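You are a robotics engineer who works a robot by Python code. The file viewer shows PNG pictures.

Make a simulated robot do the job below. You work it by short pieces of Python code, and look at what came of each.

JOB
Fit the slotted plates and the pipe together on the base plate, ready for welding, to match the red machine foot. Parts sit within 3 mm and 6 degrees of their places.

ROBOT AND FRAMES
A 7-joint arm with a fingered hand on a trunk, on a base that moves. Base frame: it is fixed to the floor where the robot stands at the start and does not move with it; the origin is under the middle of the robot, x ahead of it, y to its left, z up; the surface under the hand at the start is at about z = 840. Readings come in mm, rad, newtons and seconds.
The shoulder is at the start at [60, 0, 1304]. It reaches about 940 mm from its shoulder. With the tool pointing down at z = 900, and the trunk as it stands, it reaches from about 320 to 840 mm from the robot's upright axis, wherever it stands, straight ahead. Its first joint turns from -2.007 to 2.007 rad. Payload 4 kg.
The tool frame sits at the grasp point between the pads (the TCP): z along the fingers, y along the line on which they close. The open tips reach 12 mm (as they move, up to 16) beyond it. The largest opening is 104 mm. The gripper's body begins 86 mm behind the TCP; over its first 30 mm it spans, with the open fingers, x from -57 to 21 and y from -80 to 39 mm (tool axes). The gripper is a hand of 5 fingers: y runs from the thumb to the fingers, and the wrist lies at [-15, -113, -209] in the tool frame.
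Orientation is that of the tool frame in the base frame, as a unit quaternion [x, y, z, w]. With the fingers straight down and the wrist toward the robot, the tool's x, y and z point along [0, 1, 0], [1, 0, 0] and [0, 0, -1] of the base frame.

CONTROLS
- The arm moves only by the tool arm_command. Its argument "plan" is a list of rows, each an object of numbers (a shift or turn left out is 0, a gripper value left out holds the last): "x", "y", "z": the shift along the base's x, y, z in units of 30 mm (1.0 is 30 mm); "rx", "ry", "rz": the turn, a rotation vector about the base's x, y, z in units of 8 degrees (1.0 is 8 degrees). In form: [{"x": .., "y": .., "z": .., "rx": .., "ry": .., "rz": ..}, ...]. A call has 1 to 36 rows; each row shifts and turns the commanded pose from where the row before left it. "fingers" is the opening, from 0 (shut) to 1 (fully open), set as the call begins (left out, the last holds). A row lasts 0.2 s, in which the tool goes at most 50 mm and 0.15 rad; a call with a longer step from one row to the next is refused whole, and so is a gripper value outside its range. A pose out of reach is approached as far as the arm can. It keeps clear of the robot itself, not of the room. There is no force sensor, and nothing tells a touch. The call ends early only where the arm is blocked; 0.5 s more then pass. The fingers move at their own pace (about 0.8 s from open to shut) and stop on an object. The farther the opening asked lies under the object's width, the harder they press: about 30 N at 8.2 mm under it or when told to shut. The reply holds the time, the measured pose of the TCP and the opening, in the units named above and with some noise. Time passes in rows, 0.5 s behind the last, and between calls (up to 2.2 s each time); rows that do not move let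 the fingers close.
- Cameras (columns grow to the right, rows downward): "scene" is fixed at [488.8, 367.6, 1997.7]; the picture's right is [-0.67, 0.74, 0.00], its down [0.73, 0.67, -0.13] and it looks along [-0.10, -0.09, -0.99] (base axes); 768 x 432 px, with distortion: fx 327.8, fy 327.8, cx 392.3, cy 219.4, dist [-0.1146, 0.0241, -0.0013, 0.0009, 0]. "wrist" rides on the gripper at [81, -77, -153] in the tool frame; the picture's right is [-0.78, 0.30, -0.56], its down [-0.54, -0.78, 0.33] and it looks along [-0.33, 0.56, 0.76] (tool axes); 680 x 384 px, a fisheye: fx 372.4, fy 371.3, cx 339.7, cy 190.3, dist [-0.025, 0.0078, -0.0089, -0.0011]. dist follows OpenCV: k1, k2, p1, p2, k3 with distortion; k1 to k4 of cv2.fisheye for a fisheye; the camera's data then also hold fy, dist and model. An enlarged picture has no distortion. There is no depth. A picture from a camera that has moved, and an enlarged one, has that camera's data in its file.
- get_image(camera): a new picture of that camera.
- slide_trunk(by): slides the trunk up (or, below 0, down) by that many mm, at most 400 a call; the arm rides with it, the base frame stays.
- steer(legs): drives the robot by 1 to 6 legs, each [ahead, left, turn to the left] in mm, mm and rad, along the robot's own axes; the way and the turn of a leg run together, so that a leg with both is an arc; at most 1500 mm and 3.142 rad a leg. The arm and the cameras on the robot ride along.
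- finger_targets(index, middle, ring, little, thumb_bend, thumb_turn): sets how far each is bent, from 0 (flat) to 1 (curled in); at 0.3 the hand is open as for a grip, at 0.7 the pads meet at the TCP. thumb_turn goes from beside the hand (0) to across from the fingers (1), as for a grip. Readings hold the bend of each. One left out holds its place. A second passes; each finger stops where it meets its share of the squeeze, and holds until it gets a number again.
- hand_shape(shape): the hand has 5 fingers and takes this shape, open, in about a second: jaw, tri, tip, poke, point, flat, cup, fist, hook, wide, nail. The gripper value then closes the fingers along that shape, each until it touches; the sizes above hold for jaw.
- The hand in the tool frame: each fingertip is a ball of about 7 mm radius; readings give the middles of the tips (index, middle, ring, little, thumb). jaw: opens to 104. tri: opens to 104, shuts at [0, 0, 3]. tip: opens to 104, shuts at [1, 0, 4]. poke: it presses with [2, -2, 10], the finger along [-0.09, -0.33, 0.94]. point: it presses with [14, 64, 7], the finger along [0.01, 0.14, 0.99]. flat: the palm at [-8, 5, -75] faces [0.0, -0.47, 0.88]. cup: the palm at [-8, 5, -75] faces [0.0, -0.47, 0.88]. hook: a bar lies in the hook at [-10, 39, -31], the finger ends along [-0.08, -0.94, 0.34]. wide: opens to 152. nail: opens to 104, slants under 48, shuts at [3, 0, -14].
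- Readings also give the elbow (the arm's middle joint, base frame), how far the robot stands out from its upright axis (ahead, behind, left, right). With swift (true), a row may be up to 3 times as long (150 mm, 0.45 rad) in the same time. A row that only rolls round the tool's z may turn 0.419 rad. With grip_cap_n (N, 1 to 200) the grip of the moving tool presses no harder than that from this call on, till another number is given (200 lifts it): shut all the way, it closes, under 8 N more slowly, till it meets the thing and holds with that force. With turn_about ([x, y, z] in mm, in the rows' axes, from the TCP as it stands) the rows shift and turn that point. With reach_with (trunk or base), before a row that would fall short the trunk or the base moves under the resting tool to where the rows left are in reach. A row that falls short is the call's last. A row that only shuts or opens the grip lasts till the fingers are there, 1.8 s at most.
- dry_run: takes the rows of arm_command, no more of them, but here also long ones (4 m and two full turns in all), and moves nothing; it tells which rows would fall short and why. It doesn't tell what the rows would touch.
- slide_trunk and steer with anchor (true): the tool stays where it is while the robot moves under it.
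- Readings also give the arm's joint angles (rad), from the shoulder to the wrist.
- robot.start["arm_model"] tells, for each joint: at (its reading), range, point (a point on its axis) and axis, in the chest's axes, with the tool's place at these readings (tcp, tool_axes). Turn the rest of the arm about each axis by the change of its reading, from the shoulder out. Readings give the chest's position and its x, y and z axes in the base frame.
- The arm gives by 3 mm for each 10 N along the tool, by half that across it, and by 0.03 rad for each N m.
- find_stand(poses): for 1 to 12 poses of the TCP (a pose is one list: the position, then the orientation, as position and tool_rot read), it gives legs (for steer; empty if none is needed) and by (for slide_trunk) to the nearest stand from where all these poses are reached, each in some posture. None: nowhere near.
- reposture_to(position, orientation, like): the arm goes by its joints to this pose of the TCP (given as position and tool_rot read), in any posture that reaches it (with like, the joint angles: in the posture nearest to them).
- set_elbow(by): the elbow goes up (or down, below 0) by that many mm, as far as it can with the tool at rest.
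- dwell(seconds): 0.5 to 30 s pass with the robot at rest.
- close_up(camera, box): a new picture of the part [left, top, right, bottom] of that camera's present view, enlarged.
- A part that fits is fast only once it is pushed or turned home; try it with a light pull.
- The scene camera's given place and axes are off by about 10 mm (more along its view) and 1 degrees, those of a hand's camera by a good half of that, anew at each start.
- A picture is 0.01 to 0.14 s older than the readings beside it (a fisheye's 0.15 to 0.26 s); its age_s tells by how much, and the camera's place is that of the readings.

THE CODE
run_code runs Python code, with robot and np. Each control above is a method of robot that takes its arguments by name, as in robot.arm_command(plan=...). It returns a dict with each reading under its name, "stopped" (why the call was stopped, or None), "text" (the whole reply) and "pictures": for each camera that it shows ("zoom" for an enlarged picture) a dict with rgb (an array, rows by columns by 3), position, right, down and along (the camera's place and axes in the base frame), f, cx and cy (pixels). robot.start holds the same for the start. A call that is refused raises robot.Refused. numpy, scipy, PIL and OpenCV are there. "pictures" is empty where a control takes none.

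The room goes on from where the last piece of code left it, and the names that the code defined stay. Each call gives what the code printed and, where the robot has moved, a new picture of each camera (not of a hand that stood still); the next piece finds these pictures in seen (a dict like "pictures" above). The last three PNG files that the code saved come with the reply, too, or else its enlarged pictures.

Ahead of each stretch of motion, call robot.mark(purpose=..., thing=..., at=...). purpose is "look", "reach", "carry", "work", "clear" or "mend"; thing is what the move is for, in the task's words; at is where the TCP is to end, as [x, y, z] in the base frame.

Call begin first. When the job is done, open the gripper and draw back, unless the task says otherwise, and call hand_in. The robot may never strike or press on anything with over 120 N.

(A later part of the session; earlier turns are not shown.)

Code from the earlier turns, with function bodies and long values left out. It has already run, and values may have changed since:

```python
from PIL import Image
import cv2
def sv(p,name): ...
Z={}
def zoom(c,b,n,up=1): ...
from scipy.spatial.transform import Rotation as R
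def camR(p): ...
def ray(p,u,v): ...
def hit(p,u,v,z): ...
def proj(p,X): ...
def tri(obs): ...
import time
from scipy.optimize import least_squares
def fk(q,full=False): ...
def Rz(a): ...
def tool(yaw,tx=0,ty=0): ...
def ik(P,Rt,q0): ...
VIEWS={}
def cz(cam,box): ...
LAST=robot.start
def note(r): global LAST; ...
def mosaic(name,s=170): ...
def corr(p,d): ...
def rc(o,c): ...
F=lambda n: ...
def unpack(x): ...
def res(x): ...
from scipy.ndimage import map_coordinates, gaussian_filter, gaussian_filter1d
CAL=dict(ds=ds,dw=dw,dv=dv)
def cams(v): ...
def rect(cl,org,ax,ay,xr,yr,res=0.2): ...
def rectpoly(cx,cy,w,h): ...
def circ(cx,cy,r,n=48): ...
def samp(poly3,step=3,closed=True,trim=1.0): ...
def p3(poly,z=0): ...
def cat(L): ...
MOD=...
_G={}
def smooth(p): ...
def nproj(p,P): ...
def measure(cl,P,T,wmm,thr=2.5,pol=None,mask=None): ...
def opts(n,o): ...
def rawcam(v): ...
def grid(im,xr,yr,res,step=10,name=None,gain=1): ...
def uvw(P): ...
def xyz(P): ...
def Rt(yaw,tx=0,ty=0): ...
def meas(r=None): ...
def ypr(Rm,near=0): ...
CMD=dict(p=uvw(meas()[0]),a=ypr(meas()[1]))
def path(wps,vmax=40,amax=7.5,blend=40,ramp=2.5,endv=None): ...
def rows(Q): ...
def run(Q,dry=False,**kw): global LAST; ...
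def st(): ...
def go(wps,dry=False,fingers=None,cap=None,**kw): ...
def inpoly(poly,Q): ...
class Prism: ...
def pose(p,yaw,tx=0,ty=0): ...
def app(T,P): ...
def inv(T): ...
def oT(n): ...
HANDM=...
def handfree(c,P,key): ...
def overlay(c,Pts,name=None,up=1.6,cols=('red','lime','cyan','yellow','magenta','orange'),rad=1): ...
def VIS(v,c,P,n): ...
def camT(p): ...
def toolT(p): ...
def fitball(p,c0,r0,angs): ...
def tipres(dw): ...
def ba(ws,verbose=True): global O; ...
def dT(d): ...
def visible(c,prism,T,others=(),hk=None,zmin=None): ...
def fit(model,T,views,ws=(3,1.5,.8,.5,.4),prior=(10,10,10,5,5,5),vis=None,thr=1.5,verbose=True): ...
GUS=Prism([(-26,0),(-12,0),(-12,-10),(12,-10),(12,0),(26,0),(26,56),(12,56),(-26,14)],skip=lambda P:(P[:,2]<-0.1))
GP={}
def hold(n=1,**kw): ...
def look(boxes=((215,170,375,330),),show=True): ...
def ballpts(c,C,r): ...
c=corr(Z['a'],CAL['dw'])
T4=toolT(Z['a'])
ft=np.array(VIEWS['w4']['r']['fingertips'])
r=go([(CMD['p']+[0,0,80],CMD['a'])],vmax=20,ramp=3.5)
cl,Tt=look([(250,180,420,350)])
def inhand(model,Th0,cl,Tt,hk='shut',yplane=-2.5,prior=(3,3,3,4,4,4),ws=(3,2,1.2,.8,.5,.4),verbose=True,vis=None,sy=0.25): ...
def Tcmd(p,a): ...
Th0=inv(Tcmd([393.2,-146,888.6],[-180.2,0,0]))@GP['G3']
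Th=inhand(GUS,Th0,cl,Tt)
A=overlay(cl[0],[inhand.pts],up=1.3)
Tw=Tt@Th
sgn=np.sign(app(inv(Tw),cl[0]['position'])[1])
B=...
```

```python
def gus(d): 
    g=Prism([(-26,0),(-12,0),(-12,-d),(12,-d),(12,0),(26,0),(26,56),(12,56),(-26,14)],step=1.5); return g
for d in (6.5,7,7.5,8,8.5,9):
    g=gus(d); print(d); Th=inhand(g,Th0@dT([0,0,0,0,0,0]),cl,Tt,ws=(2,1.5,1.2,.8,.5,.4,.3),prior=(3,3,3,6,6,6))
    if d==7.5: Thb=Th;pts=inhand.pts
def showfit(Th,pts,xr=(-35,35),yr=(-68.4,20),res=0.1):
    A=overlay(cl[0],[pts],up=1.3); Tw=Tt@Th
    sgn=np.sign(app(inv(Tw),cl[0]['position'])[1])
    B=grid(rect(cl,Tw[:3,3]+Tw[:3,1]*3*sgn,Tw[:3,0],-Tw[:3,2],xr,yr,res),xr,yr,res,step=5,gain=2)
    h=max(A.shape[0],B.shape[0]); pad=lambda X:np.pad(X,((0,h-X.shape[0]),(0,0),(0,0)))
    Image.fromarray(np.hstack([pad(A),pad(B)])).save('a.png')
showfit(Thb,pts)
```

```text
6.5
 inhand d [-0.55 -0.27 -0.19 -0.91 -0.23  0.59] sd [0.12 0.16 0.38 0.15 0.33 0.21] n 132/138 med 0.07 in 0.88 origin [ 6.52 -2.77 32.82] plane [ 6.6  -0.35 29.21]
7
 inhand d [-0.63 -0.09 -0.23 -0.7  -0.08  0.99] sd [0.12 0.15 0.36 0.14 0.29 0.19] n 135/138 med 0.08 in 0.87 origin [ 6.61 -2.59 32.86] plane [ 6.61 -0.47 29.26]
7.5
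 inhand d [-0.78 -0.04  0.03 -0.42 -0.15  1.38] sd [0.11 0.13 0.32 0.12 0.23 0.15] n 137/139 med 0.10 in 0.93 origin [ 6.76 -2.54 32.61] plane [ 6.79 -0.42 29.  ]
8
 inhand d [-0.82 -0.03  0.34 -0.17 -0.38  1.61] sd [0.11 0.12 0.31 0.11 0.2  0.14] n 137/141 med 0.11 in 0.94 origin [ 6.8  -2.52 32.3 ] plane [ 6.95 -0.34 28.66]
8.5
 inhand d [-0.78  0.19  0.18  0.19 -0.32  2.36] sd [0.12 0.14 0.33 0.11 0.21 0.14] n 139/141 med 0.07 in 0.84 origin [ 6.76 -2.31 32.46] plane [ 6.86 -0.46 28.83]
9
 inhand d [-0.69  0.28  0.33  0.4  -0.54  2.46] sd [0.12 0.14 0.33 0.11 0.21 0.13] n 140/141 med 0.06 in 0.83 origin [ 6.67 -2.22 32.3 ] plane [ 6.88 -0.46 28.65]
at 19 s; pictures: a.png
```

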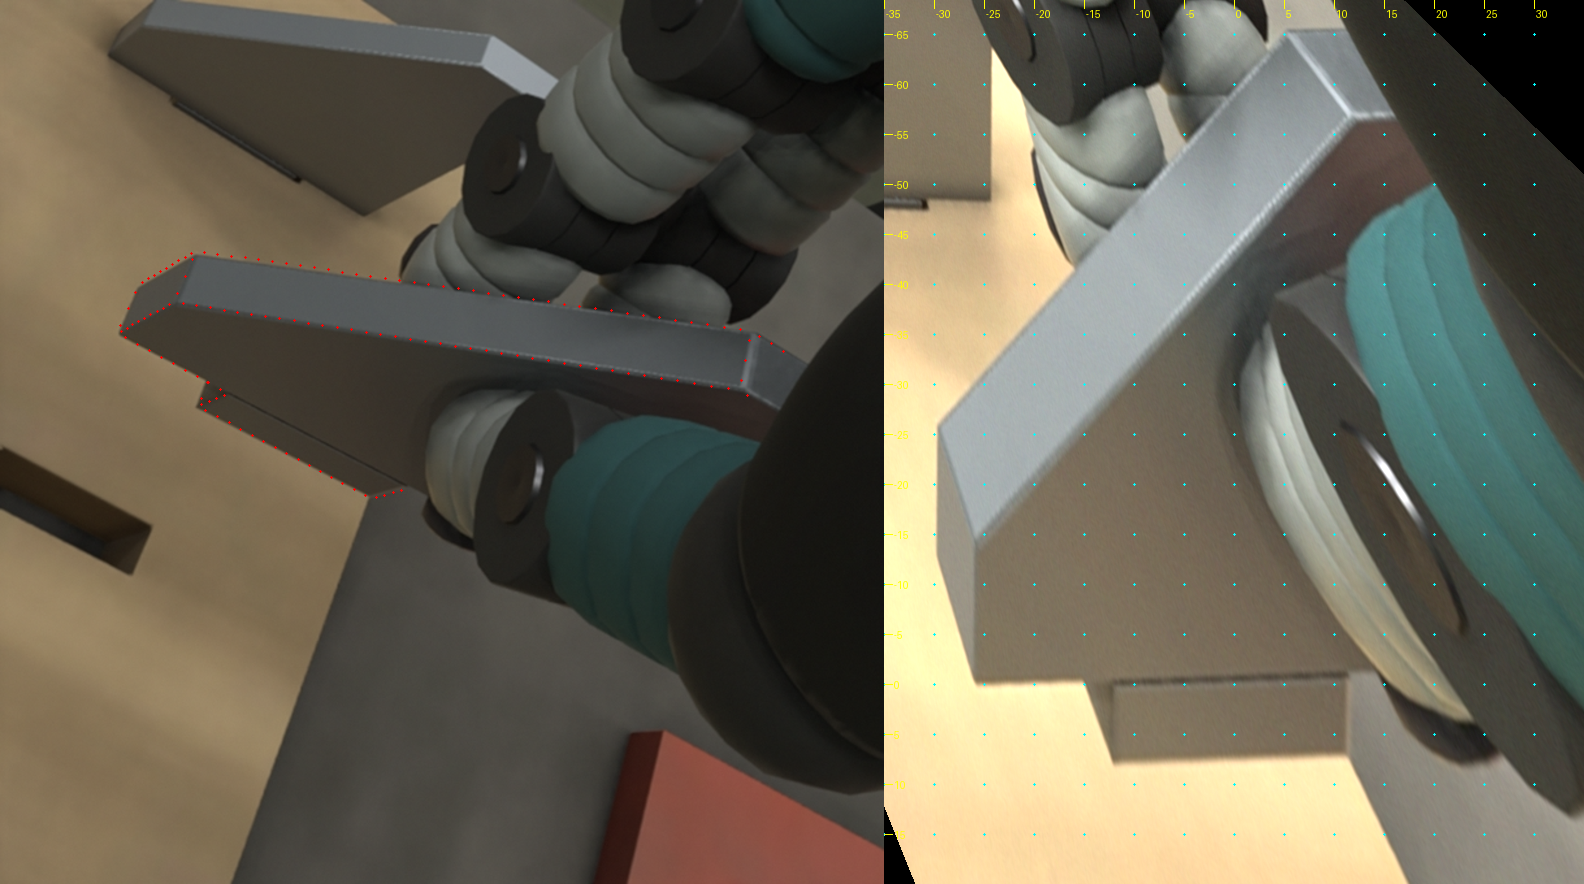

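```python
GUS=gus(8.7); Th=inhand(GUS,Th0@dT([-.7,.25,.2,.3,-.4,2.6]),cl,Tt,ws=(.8,.5,.4,.3),prior=(3,3,3,6,6,6))
TB=oT('base')
def tgt(Tpart,Th,near):
    T=Tpart@inv(Th); return uvw(T[:3,3]),ypr(T[:3,:3],near)
SL=dict(L=pose([0,72,0],-90),R=pose([0,-72,0],90),F=pose([72,0,0],180),N=pose([-72,0,0],0))
up=lambda h:pose([0,0,h],0)
p,a=tgt(TB@up(20)@SL['L'],Th,0); print(p,a)
W=[([420,-110,1040],[-170,0,0]),([620,230,1050],[-75,0,0]),(p+[0,0,50],a),(p,a)]
go(W,dry=True,blend=[50,200,40])
```

```text
inhand d [-0.09 -0.05  0.12  0.01 -0.05 -0.21] sd [0.12 0.12 0.32 0.1  0.2  0.14] n 138/141 med 0.07 in 0.86 origin [ 6.76 -2.31 32.31] plane [ 6.94 -0.41 28.67]
[766.08 559.4  900.07] [-3.49  0.16  0.37]
28 every row is in reach
fingertips at the last pose, as now bent (base frame): [[626.0, 723.0, 898.0], [629.0, 705.0, 899.0], [622.0, 688.0, 966.0], [624.0, 677.0, 972.0], [612.0, 713.0, 899.0]]
at 19 s; pictures: scene, wrist
```

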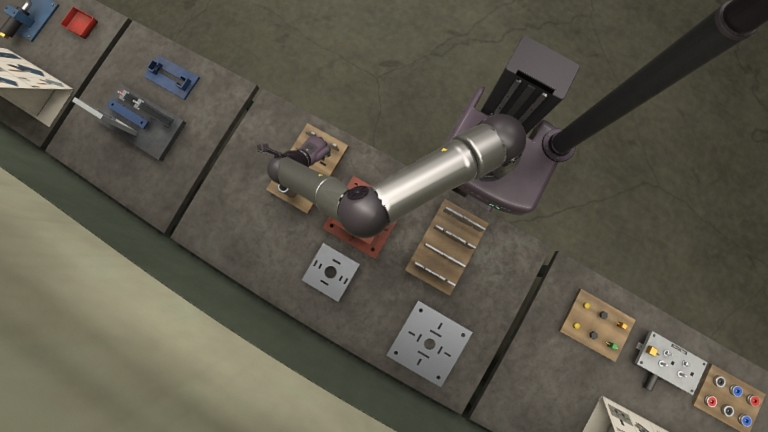

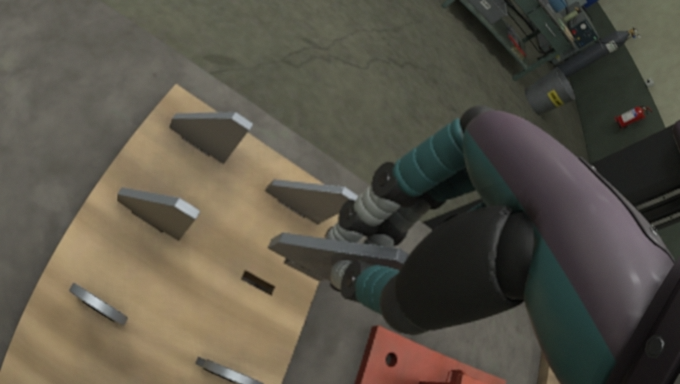

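```python
go(W,blend=[50,200,40],vmax=45,amax=8)
def basefit(cl,hk='shut',occ=(),T0=None,ws=(3,2,1.2,.7,.5,.4),prior=(4,4,4,.5,.5,1)):
    def vis(c,Pw):
        m=np.ones(len(Pw),bool)
        for pr,To in occ: m&=~pr.blocks(app(inv(To),c['position']),app(inv(To),Pw))
        return m
    return fit(MOD['base'],TB if T0 is None else T0,[(cl,hk)],ws=ws,prior=prior,vis=vis,thr=2)
def rel(T):
    return np.r_[T[:3,3],np.degrees(R.from_matrix(T[:3,:3]).as_rotvec())]
BX=[(250,180,420,350),(90,60,290,260),(90,200,270,380),(260,30,440,210),(330,230,484,384)]
cl,Tt=look(BX)
Th=inhand(GUS,Th,cl,Tt,ws=(1.2,.8,.5,.4,.3))
Tb=basefit(cl,occ=[(GUS,Tt@Th)])
print('part in slot frame',rel(inv(Tb@SL['L'])@Tt@Th))
pb=app(Tb,MOD['base'][0]); overlay(cl[0],[inhand.pts,pb[fit.last[0][1]]],'a.png');
```

```text
t 25.0 cmd [766.08 559.4  900.07] [-3.49  0.16  0.37] meas-cmd [-1.7  -0.21  1.53] [0.14 0.03 0.21] grip 0.0 q [-0.834, 1.311, -0.503, 1.442, -0.405, -0.04, 1.274] chest z 1304.9
tool [764.09 559.76 901.9 ] [-3.33  0.16  0.42] -cmd [-1.99  0.36  1.82]
 inhand d [ 1.2  -0.13  0.19  0.71 -4.81  2.26] sd [0.22 0.18 0.47 0.13 0.37 0.23] n 101/138 med 0.08 in 0.96 origin [ 5.56 -2.38 32.12] plane [ 8.1  -0.21 27.9 ]
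 fit d [-1.66 -0.83  0.9   0.03  0.04  0.1 ] sd [0.04 0.05 0.1  0.04 0.08 0.03] n 224/358 med 0.04 in 0.96
part in slot frame [ 0.   -0.37 21.08  0.76 -4.79  2.32]
at 25 s; pictures: scene, wrist, a.png
```

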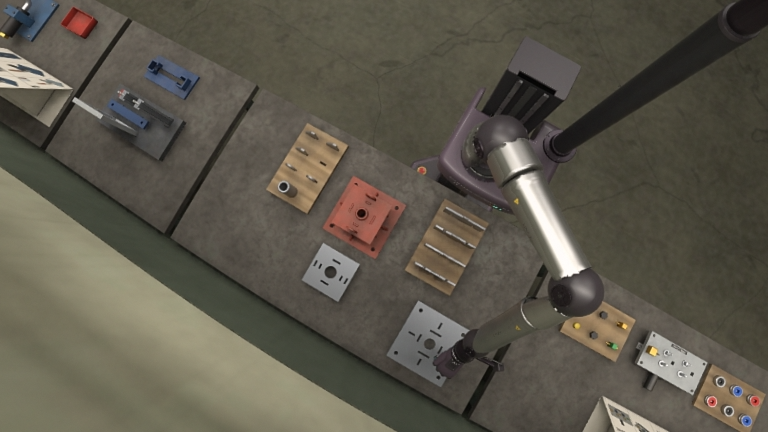

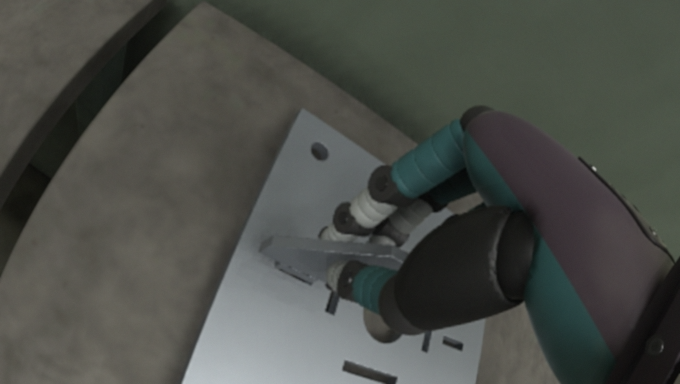

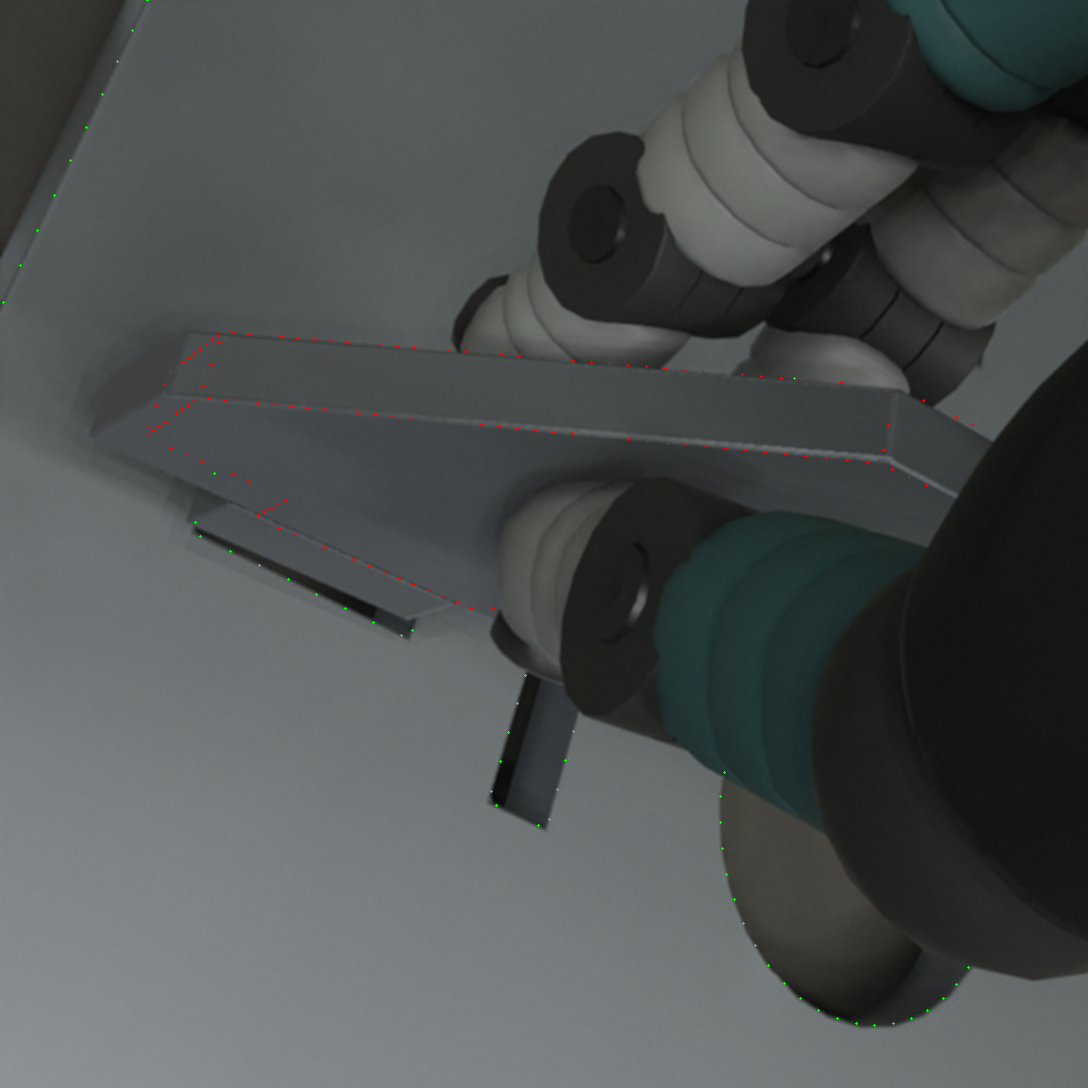

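```python
rng=np.random.default_rng(0)
def gradimg(p,sig):
    k=(id(p['rgb']),sig)
    if k not in _G:
        g=np.log(p['rgb'].astype(np.float32).mean(2)+10); _G[k]=(p['rgb'],gaussian_filter(g,1.0,order=(0,1)),gaussian_filter(g,1.0,order=(1,0)))
        gx,gy=_G[k][1:]; ch=[]
        for a in np.arange(12)*np.pi/12:
            m=np.abs(gx*np.cos(a)+gy*np.sin(a))-1.0*np.abs(-gx*np.sin(a)+gy*np.cos(a)); m=np.clip((m-0.002)/0.012,0,1)
            if sig>0: m=gaussian_filter(cv2.dilate(m,cv2.getStructuringElement(cv2.MORPH_ELLIPSE,(2*int(sig)+1,)*2)),sig*.7)
            ch.append(m)
        _G[k]=(p['rgb'],np.array(ch))
    return _G[k][1]
def score(cl,Pw,Tw,sig):
    """Pw,Tw: (K,N,3) -> (K,)"""
    c=cl[0];M=camR(c);a=(Pw-c['position'])@M;b=(Pw+Tw-c['position'])@M;xy=a[...,:2]/a[...,2:];t=b[...,:2]/b[...,2:]-xy
    ch=np.round((np.arctan2(t[...,0],-t[...,1])%np.pi)/np.pi*12).astype(int)%12; S=np.zeros(ch.shape);done=np.zeros(ch.shape,bool)
    for p in cl:
        u=np.round(xy[...,0]*p['f']+p['cx']).astype(int);v=np.round(xy[...,1]*p['f']+p['cy']).astype(int);h,w=p['rgb'].shape[:2]
        k=(u>=2)&(u<w-2)&(v>=2)&(v<h-2)&~done
        if k.any(): S[k]=gradimg(p,sig)[ch[k],v[k],u[k]];done|=k
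    return S.mean(1)
def search(model,Th0,cl,Tt,hk='shut',yplane=-2.5,sig=(3,.3,3,3,4,3),vis=None):
    c=cl[0];Tc=Tt@Th0;Pw=app(Tc,model.P);m=~model.blocks(app(inv(Tc),c['position']),model.P)&handfree(c,Pw,hk)
    if vis: m&=vis(c,Pw)
    P,Tg=model.P[m],model.T[m]
    if len(P)>250: k=rng.choice(len(P),250,replace=False);P,Tg=P[k],Tg[k]
    ctr=app(inv(Th0),np.array([0,yplane,3.6]));ctr0=ctr.copy();ctr0[1]=0;sig=np.array(sig,float)
    X=rng.normal(size=(6000,6))*sig
    def ev(X,s):
        Rm=R.from_rotvec(np.radians(X[:,3:])).as_matrix();Q=np.einsum('kij,nj->kni',Rm,P-ctr0)+ctr+X[:,None,:3];Tq=np.einsum('kij,nj->kni',Rm,Tg)
        return score(cl,Q@Tc[:3,:3].T+Tc[:3,3],Tq@Tc[:3,:3].T,s)-0.004*((X/sig)**2).sum(1)
    for s,f in [(6,.3),(6,.15),(3,.1),(3,.06),(1,.04),(1,.025),(1,.015)]:
        sc=ev(X,s);o=np.argsort(-sc)[:100];X=np.repeat(X[o],25,0);X[np.arange(len(X))%25>0]+=rng.normal(size=(2400,6))*f*np.array([3,.6,3,3,4,3])
    sc=ev(X,1);x=X[np.argmax(sc)];print(' search',x,'score %.2f'%sc.max())
    D=np.eye(4);D[:3,:3]=R.from_rotvec(np.radians(x[3:])).as_matrix();D[:3,3]=ctr+x[:3]-D[:3,:3]@ctr0
    return Th0@D
print(LAST['fingertips'])
t0=time.time();Th=search(GUS,Th0@dT([-.7,.25,.2,.3,-.4,2.6]),cl,Tt);print(time.time()-t0)
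Th=inhand(GUS,Th,cl,Tt,ws=(.6,.5,.4,.3))
print('part in slot frame',rel(inv(Tb@SL['L'])@Tt@Th))
showfit(Th,inhand.pts)
```

```text
[[12.2, 2.3, 3.9], [-10.1, 6.2, 4.0], [-25.0, -4.5, -65.0], [-37.0, -5.1, -70.8], [1.6, -11.7, 3.1]]
 search [-2.7  -0.04 -1.65 -3.22  2.58  3.18] score 0.95
5.94353723526001
 inhand d [-0.23 -0.22  0.51  0.06  0.03  0.29] sd [0.14 0.13 0.31 0.1  0.25 0.14] n 138/146 med 0.04 in 0.99 origin [10.67 -5.19 33.2 ] plane [ 9.66 -0.   30.07]
part in slot frame [-5.23 -2.97 20.04 -3.13  2.68  3.74]
at 25 s; pictures: a.png
```

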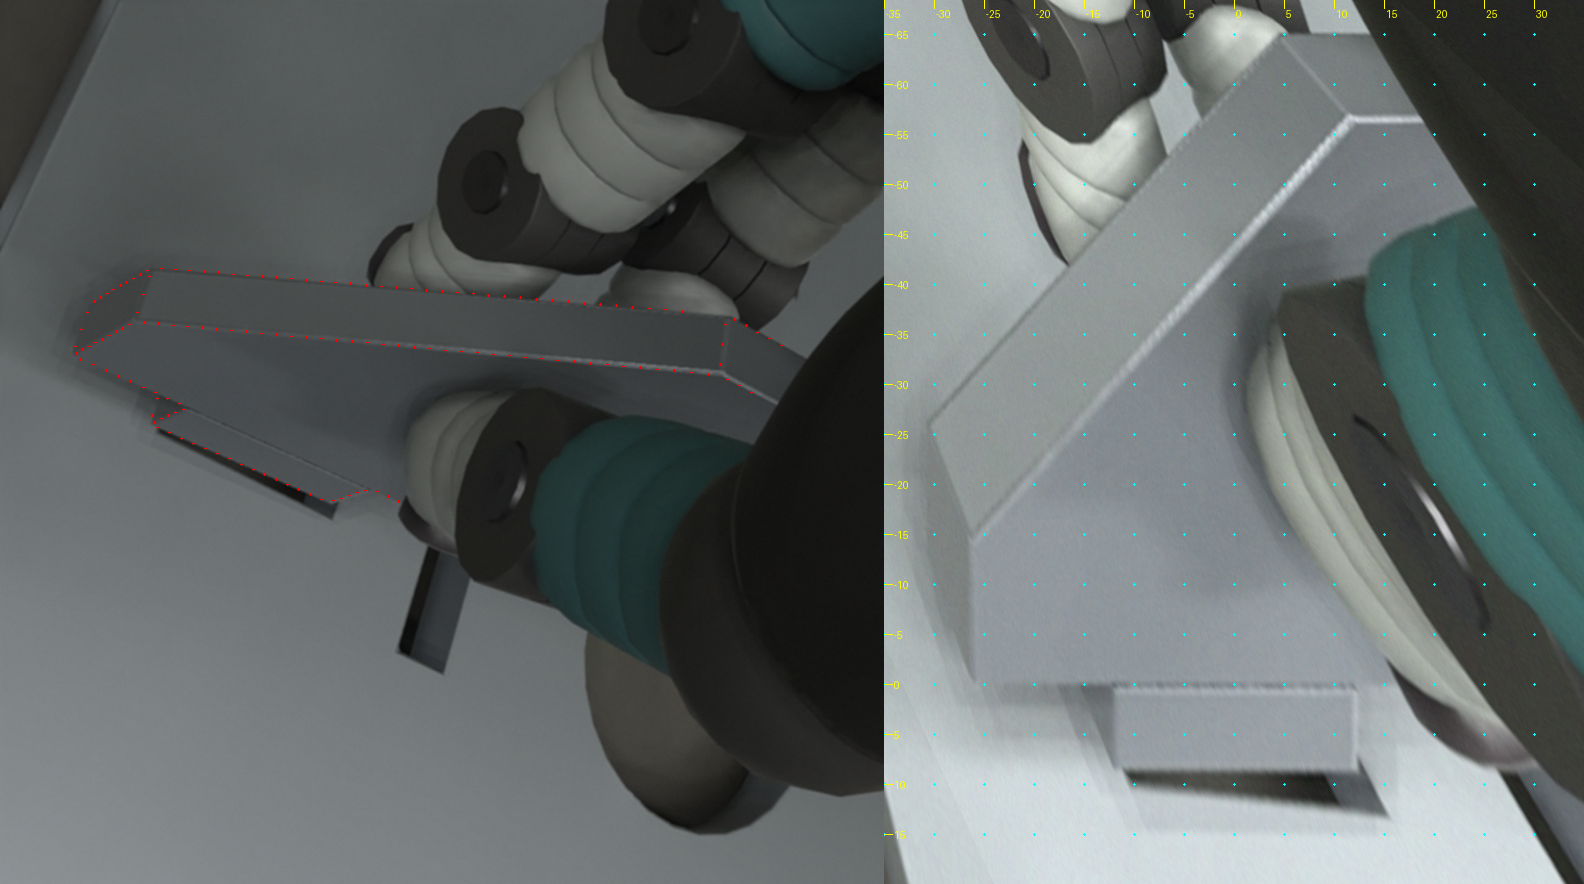

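```python
for d in (8.3,8.5,8.7):
  for sy in (5,):
    T_=inhand(gus(d),Th,cl,Tt,ws=(.5,.4,.3,.3),sy=sy,prior=(10,10,10,10,10,10)); print(d,rel(inv(Tb@SL['L'])@Tt@T_))
cz6,_=look([(300,195,420,315)]); ft=np.array(LAST['fingertips'])
overlay(cz6[0],[ballpts(cz6[0],app(Tt,ft[i]),r) for i,r in[(0,7.2),(1,7.2),(4,7.7)]],'a.png',up=1.2);
```

```text
inhand d [-0.22 -0.16  0.16 -0.28  0.77  0.14] sd [0.14 0.14 0.33 0.11 0.24 0.14] n 136/145 med 0.04 in 0.97 origin [10.87 -5.36 33.02] plane [ 9.48 -0.01 30.03]
8.3 [-5.43 -3.13 20.22 -3.43  3.44  3.87]
 inhand d [-0.    0.02 -0.16 -0.14  0.29  0.03] sd [0.18 0.17 0.42 0.12 0.29 0.14] n 137/145 med 0.04 in 0.98 origin [10.68 -5.18 33.36] plane [ 9.51 -0.1  30.28]
8.5 [-5.24 -2.96 19.87 -3.28  2.96  3.77]
 inhand d [-0.   -0.    0.   -0.01  0.03  0.01] sd [0.18 0.17 0.42 0.12 0.29 0.14] n 138/146 med 0.04 in 0.99 origin [10.68 -5.19 33.2 ] plane [ 9.65 -0.   30.07]
8.7 [-5.23 -2.97 20.04 -3.13  2.71  3.75]
tool [764.09 559.76 901.9 ] [-3.33  0.16  0.42] -cmd [-1.99  0.36  1.82]
at 25 s; pictures: a.png
```

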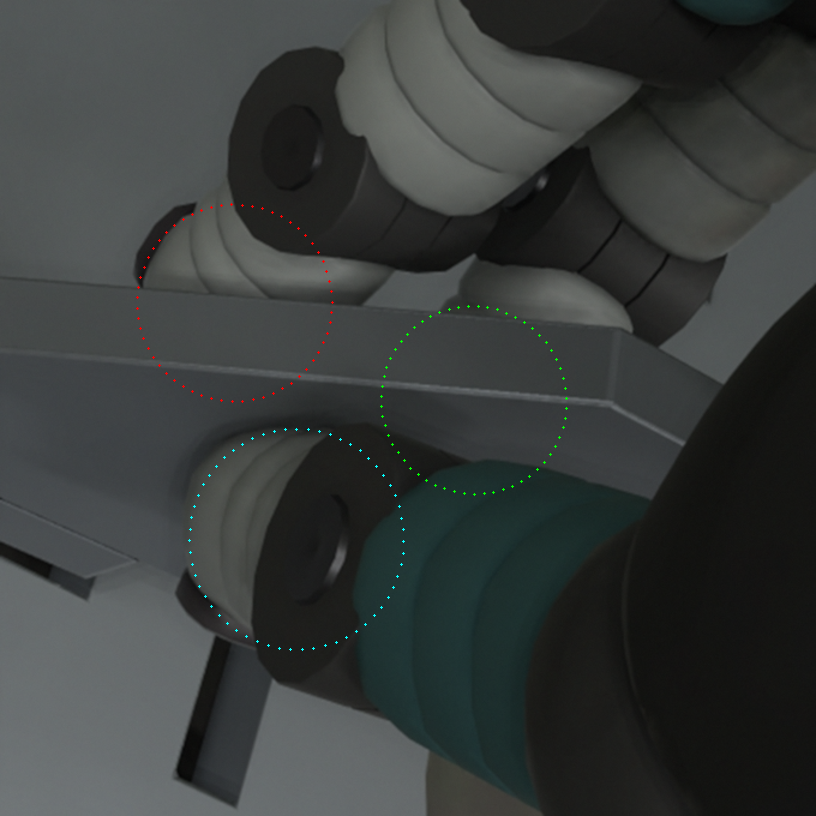

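```python
def corrected(Tnow,Tdes,Tt):
    D=Tdes@inv(Tnow); Tn=D@Tt
    p=CMD['p']+uvw(Tn[:3,3]-Tt[:3,3]); a=ypr(D[:3,:3]@Rt(*CMD['a']),CMD['a'][0]); return p,a
def check(model,slot,occ=(),BXs=None,sig=(2,.5,2,2,3,2),show=True,sy=1.0,yplane=-2.5):
    global cl,Tt,Th,Tb
    cl,Tt=look(BXs or BX)
    def vis(c,Pw):
        m=app(inv(TB),Pw)[:,2]>0.5
        for pr,To in occ: m&=~pr.blocks(app(inv(To),c['position']),app(inv(To),Pw))
        return m
    Th=search(model,Th,cl,Tt,sig=sig,vis=vis,yplane=yplane); Th=inhand(model,Th,cl,Tt,ws=(.6,.5,.4,.3),sy=sy,vis=vis,yplane=yplane)
    Tb=basefit(cl,occ=[(model,Tt@Th)]+list(occ))
    e=rel(inv(Tb@slot)@Tt@Th); print('part in slot frame',e,'tips',[LAST['fingertips'][i] for i in(0,1,4)])
    if show: overlay(cl[0],[inhand.pts,app(Tb,MOD['base'][0])[fit.last[0][1]]],'a.png',up=1.4)
    return e
p,a=corrected(Tt@Th,Tb@up(13)@SL['L'],Tt); print(p,a)
go([(p,a)],vmax=8,amax=3,ramp=1.5)
e=check(GUS,SL['L'])
```

```text
[766.47 555.5  893.71] [-7.23 -3.16 -2.06]
t 26.0 cmd [766.47 555.5  893.71] [-7.23 -3.16 -2.06] meas-cmd [-3.1   0.12  2.39] [ 0.31 -0.16  0.27] grip 0.0 q [-0.953, 1.391, -0.628, 1.435, -0.305, -0.016, 1.356] chest z 1304.9
tool [764.83 555.05 897.02] [-6.93 -3.22 -1.85] -cmd [-1.64 -0.46  3.31]
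 search [ 2.42  0.08  0.85  0.45 -2.44  0.33] score 0.94
 inhand d [-0.11  0.05 -0.23 -0.23  0.5   0.5 ] sd [0.14 0.13 0.33 0.11 0.21 0.12] n 130/139 med 0.03 in 0.98 origin [ 7.11 -4.48 33.13] plane [ 7.05 -0.3  29.61]
 fit d [-2.04 -0.21  2.1  -0.02 -0.14 -0.14] sd [0.05 0.06 0.1  0.05 0.07 0.03] n 216/355 med 0.04 in 0.96
part in slot frame [ 4.96  0.87 13.59  0.13 -1.72  1.2 ] tips [[9.1, 2.8, 4.2], [-9.7, 6.0, 3.1], [0.3, -10.8, 2.4]]
at 26 s; pictures: scene, wrist, a.png
```

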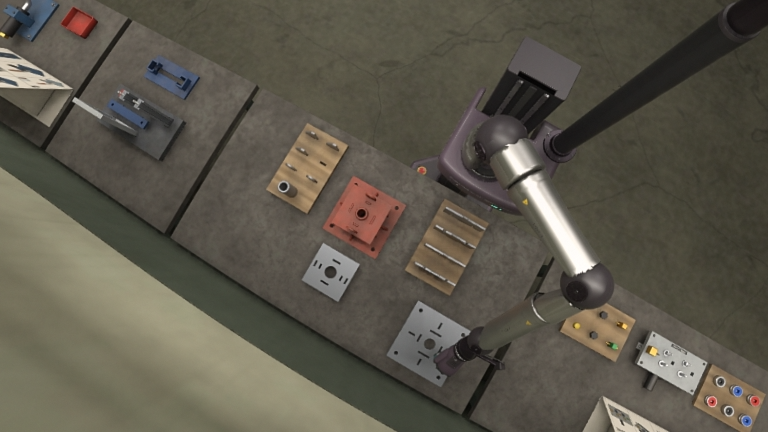

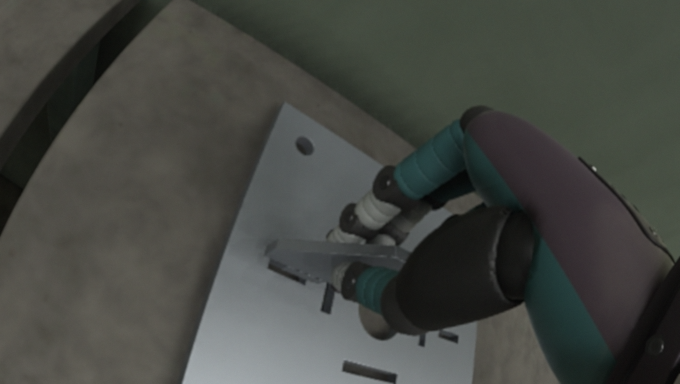

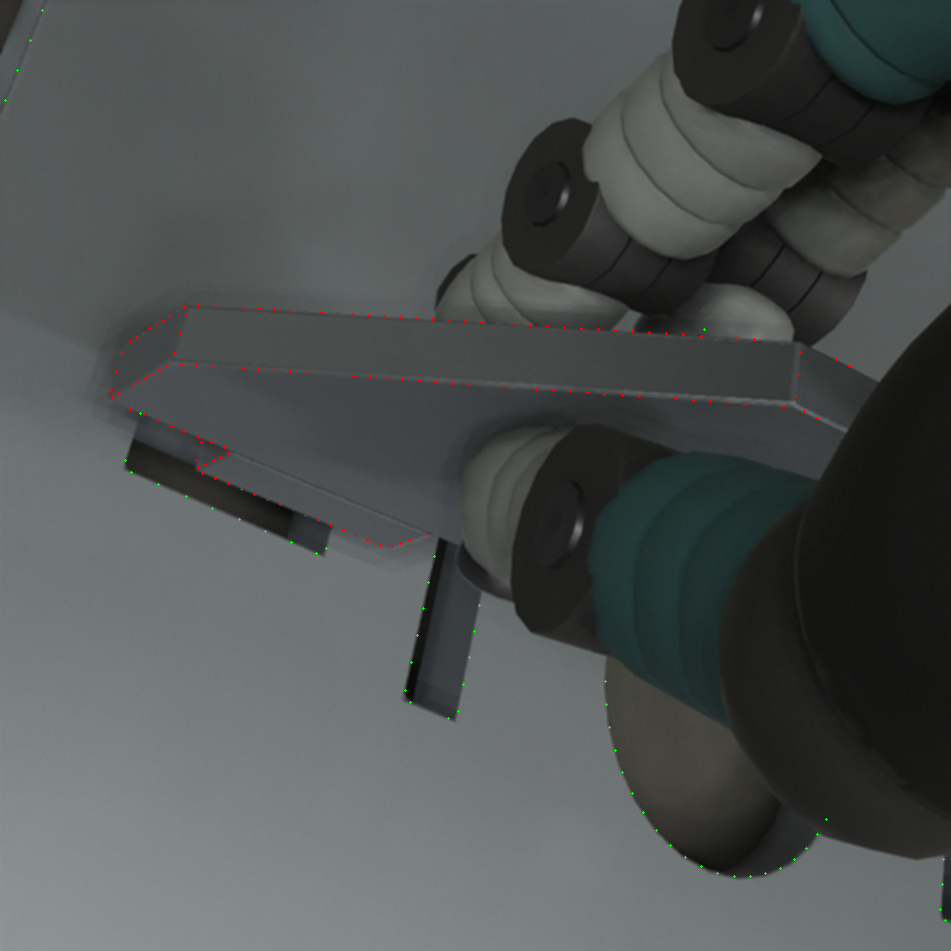

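```python
for i in range(3):
    LAST=robot.dwell(seconds=0.5); print(LAST['t'],LAST['bend'])
    e=check(GUS,SL['L'])
```

```text
26.5 [0.7, 0.71, 1.0, 1.0, 0.67, 1.0]
tool [764.86 555.04 897.06] [-6.92 -3.26 -1.9 ] -cmd [-1.61 -0.46  3.34]
 search [ 0.04  0.17 -0.15  0.32 -0.58 -1.41] score 0.95
 inhand d [ 0.03  0.02 -0.42 -0.38  0.37  0.16] sd [0.17 0.15 0.39 0.12 0.23 0.12] n 130/143 med 0.03 in 0.98 origin [ 6.76 -4.25 33.79] plane [ 6.79 -0.41 30.23]
 fit d [-2.21 -0.6   2.16 -0.01  0.04  0.09] sd [0.05 0.06 0.1  0.04 0.07 0.03] n 218/358 med 0.04 in 0.96
part in slot frame [ 5.01  1.53 12.92  0.29 -1.99 -0.28] tips [[9.1, 2.8, 4.2], [-10.7, 5.2, 4.5], [0.3, -10.8, 2.4]]
27.0 [0.7, 0.71, 1.0, 1.0, 0.67, 1.0]
tool [764.83 554.92 896.97] [-6.91 -3.26 -1.91] -cmd [-1.64 -0.58  3.25]
 search [-0.22  0.18  0.43  0.26 -0.38 -0.36] score 0.95
 inhand d [-0.24 -0.19  0.21 -0.3   0.73  0.5 ] sd [0.14 0.13 0.34 0.11 0.2  0.12] n 130/142 med 0.02 in 0.97 origin [ 7.   -4.48 33.17] plane [ 6.87 -0.21 29.67]
 fit d [-2.23 -0.56  2.12  0.01  0.04  0.08] sd [0.05 0.06 0.1  0.04 0.07 0.03] n 218/358 med 0.04 in 0.96
part in slot frame [ 4.88  1.27 13.44  0.24 -1.66 -0.12] tips [[9.1, 2.8, 4.2], [-10.7, 5.2, 4.5], [0.3, -10.8, 2.4]]
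27.5 [0.7, 0.71, 1.0, 1.0, 0.67, 1.0]
tool [764.93 554.91 896.96] [-6.91 -3.26 -1.9 ] -cmd [-1.55 -0.59  3.24]
 search [-0.1   0.2  -0.16  0.29 -0.79 -0.67] score 0.96
 inhand d [-0.32 -0.23  0.26 -0.3   0.83  0.68] sd [0.14 0.13 0.32 0.11 0.2  0.11] n 131/142 med 0.02 in 0.98 origin [ 7.01 -4.49 33.17] plane [ 6.86 -0.21 29.67]
 fit d [-2.15 -0.56  2.09  0.01  0.04  0.08] sd [0.05 0.06 0.1  0.04 0.07 0.03] n 219/358 med 0.04 in 0.96
part in slot frame [ 4.87  1.28 13.46  0.23 -1.63 -0.12] tips [[9.1, 2.8, 4.2], [-10.7, 5.2, 4.5], [0.3, -10.8, 2.4]]
at 28 s; pictures: scene, wrist, a.png
```

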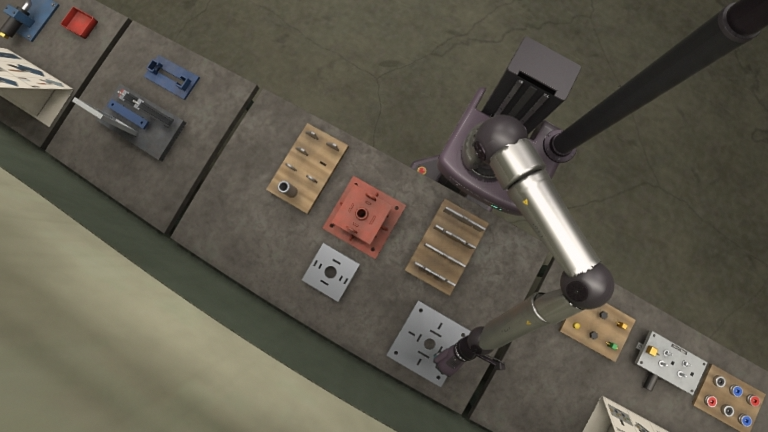

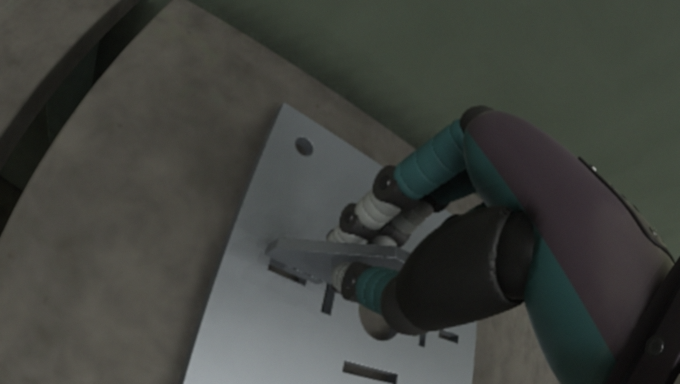

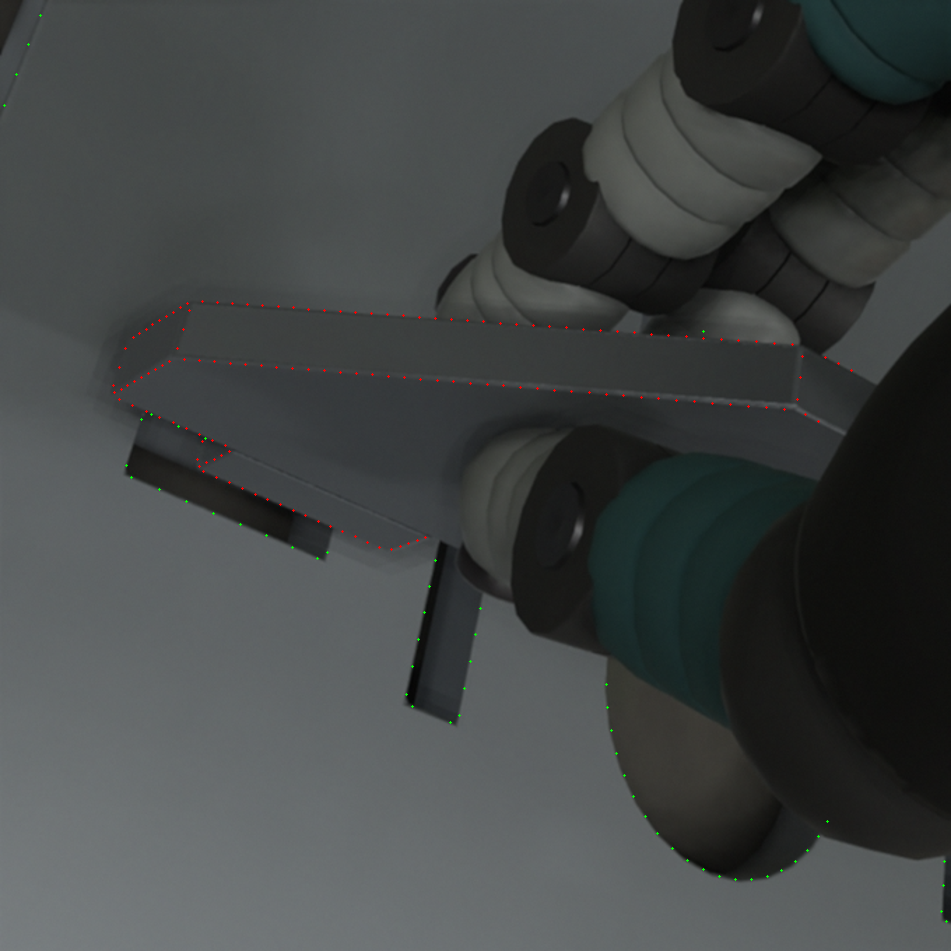

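```python
def go(wps,dry=False,fingers=None,cap=None,settle=1,**kw):
    k={}
    if fingers is not None:k['fingers']=float(fingers)
    if cap is not None:k['grip_cap_n']=cap
    Q=path(wps,**kw); Q=np.vstack([Q]+[Q[-1:]]*settle)
    return run(Q,dry,**k)
p,a=corrected(Tt@Th,Tb@up(12)@SL['L'],Tt); print(p,a)
go([(p,a)],vmax=3,amax=1.5,ramp=1.5)
e=check(GUS,SL['L'])
```

```text
[765.4  559.45 892.06] [-7.15 -2.76 -0.47]
t 28.6 cmd [765.4  559.45 892.06] [-7.15 -2.76 -0.47] meas-cmd [-1.13 -0.75  1.24] [ 0.07 -0.06 -0.07] grip 0.0 q [-0.944, 1.389, -0.616, 1.435, -0.302, -0.031, 1.356] chest z 1304.9
tool [764.61 558.29 893.88] [-6.97 -2.77 -0.49] -cmd [-0.79 -1.16  1.81]
 search [-0.17  0.16 -0.2   0.24 -0.63 -0.39] score 0.97
 inhand d [ 0.07  0.09 -0.28 -0.19  0.26  0.21] sd [0.16 0.15 0.38 0.12 0.24 0.12] n 135/143 med 0.03 in 0.99 origin [ 6.81 -4.29 33.73] plane [ 6.83 -0.38 30.18]
 fit d [-1.47 -0.39  0.99  0.18  0.15  0.09] sd [0.05 0.06 0.1  0.05 0.07 0.03] n 210/347 med 0.04 in 0.96
part in slot frame [ 1.03  0.24 10.9   0.04 -0.71 -0.33] tips [[9.1, 2.8, 4.2], [-10.7, 5.2, 4.5], [0.3, -10.8, 2.4]]
at 29 s; pictures: scene, wrist, a.png
```

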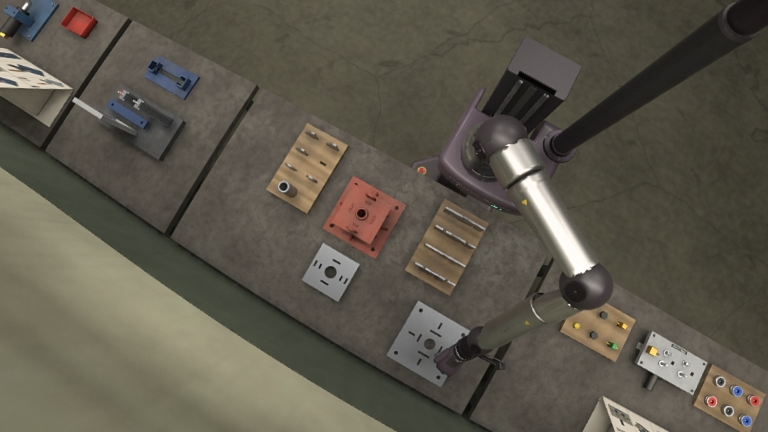

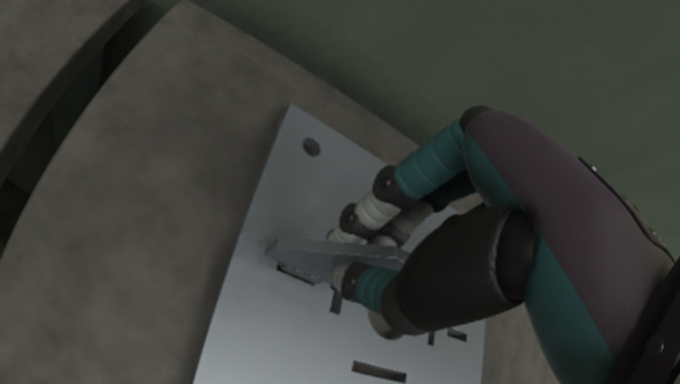

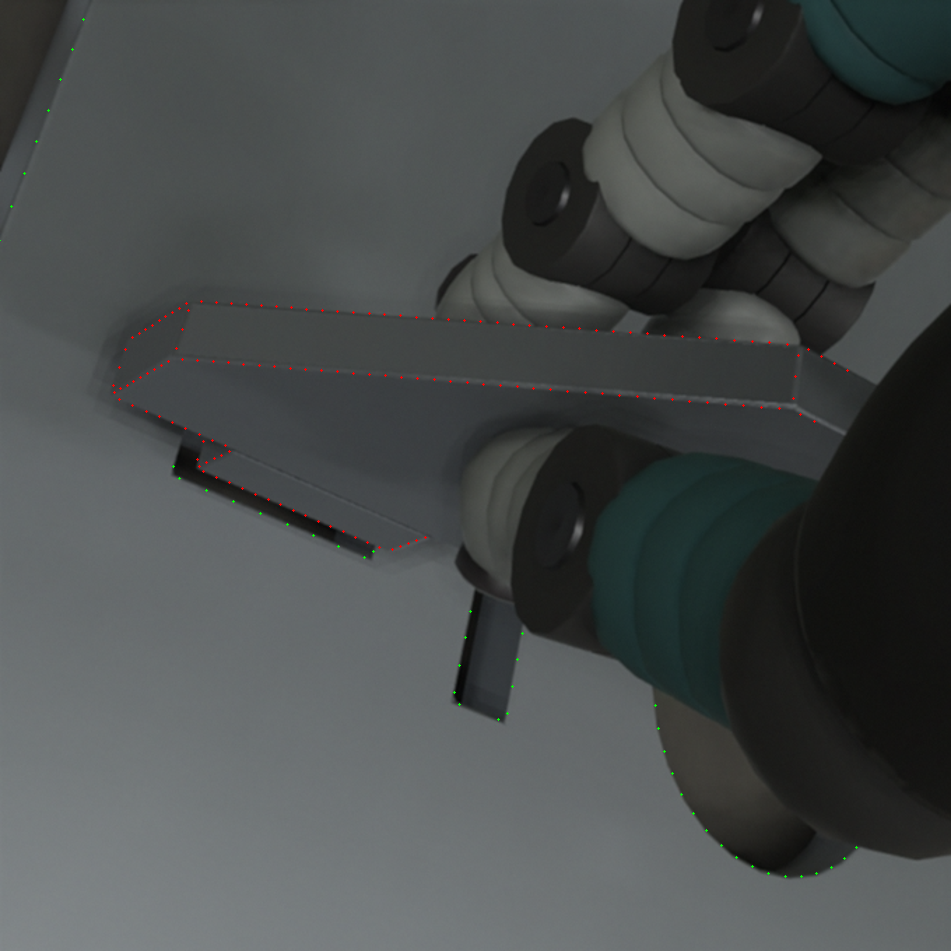

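```python
p,a=corrected(Tt@Th,Tb@up(10.9)@SL['L']@pose([-0.3,0,0],0),Tt)
go([(p,a),(p-[0,0,10],a)],vmax=2.5,amax=1.5,ramp=1.2,blend=0.3)
e=check(GUS,SL['L'])
```

```text
t 30.1 cmd [765.24 560.37 881.99] [-6.84 -2.65  0.23] meas-cmd [-1.47 -0.74  1.41] [ 0.41 -0.28 -0.07] grip 0.0 q [-0.944, 1.417, -0.62, 1.421, -0.29, -0.054, 1.36] chest z 1304.8
tool [764.75 558.9  883.09] [-6.55 -2.91 -0.07] -cmd [-0.48 -1.47  1.1 ]
 search [ 0.22  0.15  0.53  0.5  -0.96 -0.2 ] score 0.98
 inhand d [-0.1   0.03  0.35  0.35 -0.22  0.5 ] sd [0.13 0.18 0.48 0.24 0.41 0.22] n 112/117 med 0.05 in 0.93 origin [ 6.19 -4.1  32.97] plane [ 6.81 -0.06 29.28]
 fit d [-1.15 -1.3  -0.74 -0.11 -0.05  0.04] sd [0.05 0.06 0.1  0.06 0.07 0.03] n 193/345 med 0.03 in 0.95
part in slot frame [-0.06  0.17  3.    0.88 -1.2   0.46] tips [[9.1, 2.8, 4.2], [-10.7, 5.2, 4.5], [-0.9, -10.4, 3.0]]
at 30 s; pictures: scene, wrist, a.png
```

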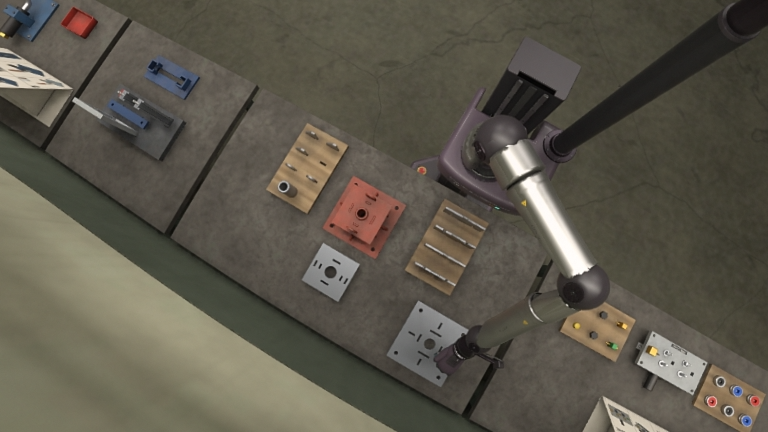

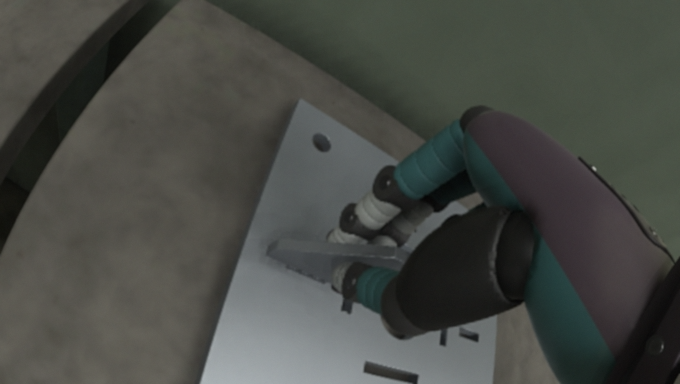

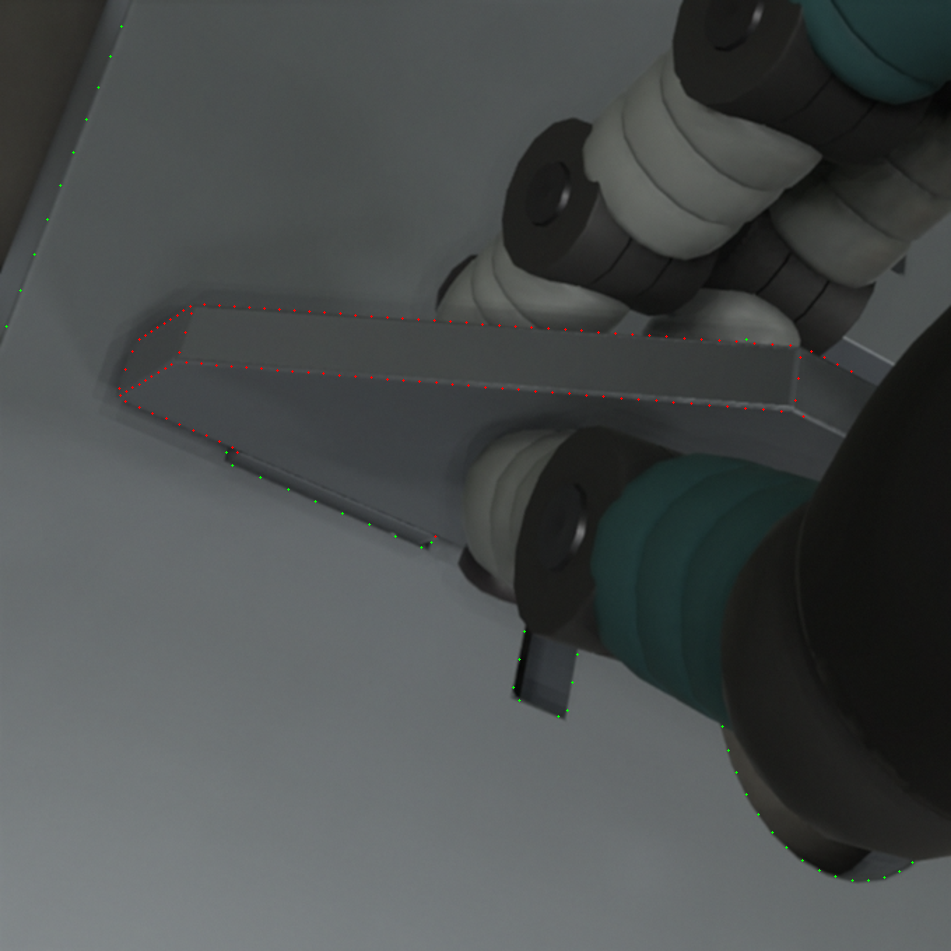

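```python
go([(CMD['p']+[0,0.5,-2.6],CMD['a'])],vmax=2,ramp=1,settle=0)
robot.mark(purpose='clear',thing='gusset plate',at=xyz(CMD['p']+[0,0,80]).tolist())
hold(2,fingers=0.3)
def resting(model,T0,cl,hk,occ=(),prior=(1,1,1,2,2,2),ws=(1.5,1,.6,.4),zmin=None):
    def vis(c,Pw):
        m=app(inv(T0),Pw)[:,2]>-0.05
        for pr,To in occ: m&=~pr.blocks(app(inv(To),c['position']),app(inv(To),Pw))
        return m
    return fit(model,T0,[(cl,hk)],ws=ws,prior=prior,vis=vis,thr=1.2)
cl,Tt=look(BX)
Tb=basefit(cl,'o30',occ=[(GUS,TB@SL['L'])]); T=resting(GUS,Tb@SL['L'],cl,'o30'); print(rel(inv(Tb@SL['L'])@T))
overlay(cl[0],[app(T,GUS.P)[fit.last[0][1]]],'a.png',up=1.4);
```

```text
t 31.2 cmd [765.24 560.87 879.39] [-6.84 -2.65  0.23] meas-cmd [-1.63  1.67  1.21] [ 0.33 -0.29  0.1 ] grip 0.0 q [-0.944, 1.424, -0.62, 1.415, -0.284, -0.058, 1.361] chest z 1304.9
t 33.1 cmd [765.24 560.87 879.39] [-6.84 -2.65  0.23] meas-cmd [-2.12 -0.48  2.51] [ 0.33 -0.37  0.01] grip 32.0 q [-0.942, 1.424, -0.62, 1.417, -0.286, -0.056, 1.361] chest z 1304.9
tool [764.16 560.1  880.09] [-6.57 -2.91 -0.01] -cmd [-1.08 -0.77  0.71]
 fit d [-1.93 -0.81 -0.03 -0.08  0.01  0.01] sd [0.06 0.07 0.16 0.09 0.09 0.04] n 139/286 med 0.03 in 0.94
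 fit d [-0.51 -0.45 -0.85 -0.91 -0.9   1.37] sd [0.5  0.38 0.78 0.75 1.28 0.35] n 92/95 med 0.10 in 0.86
[-0.51 -0.45 -0.85 -0.91 -0.9   1.37]
at 33 s; pictures: scene, wrist, a.png
```

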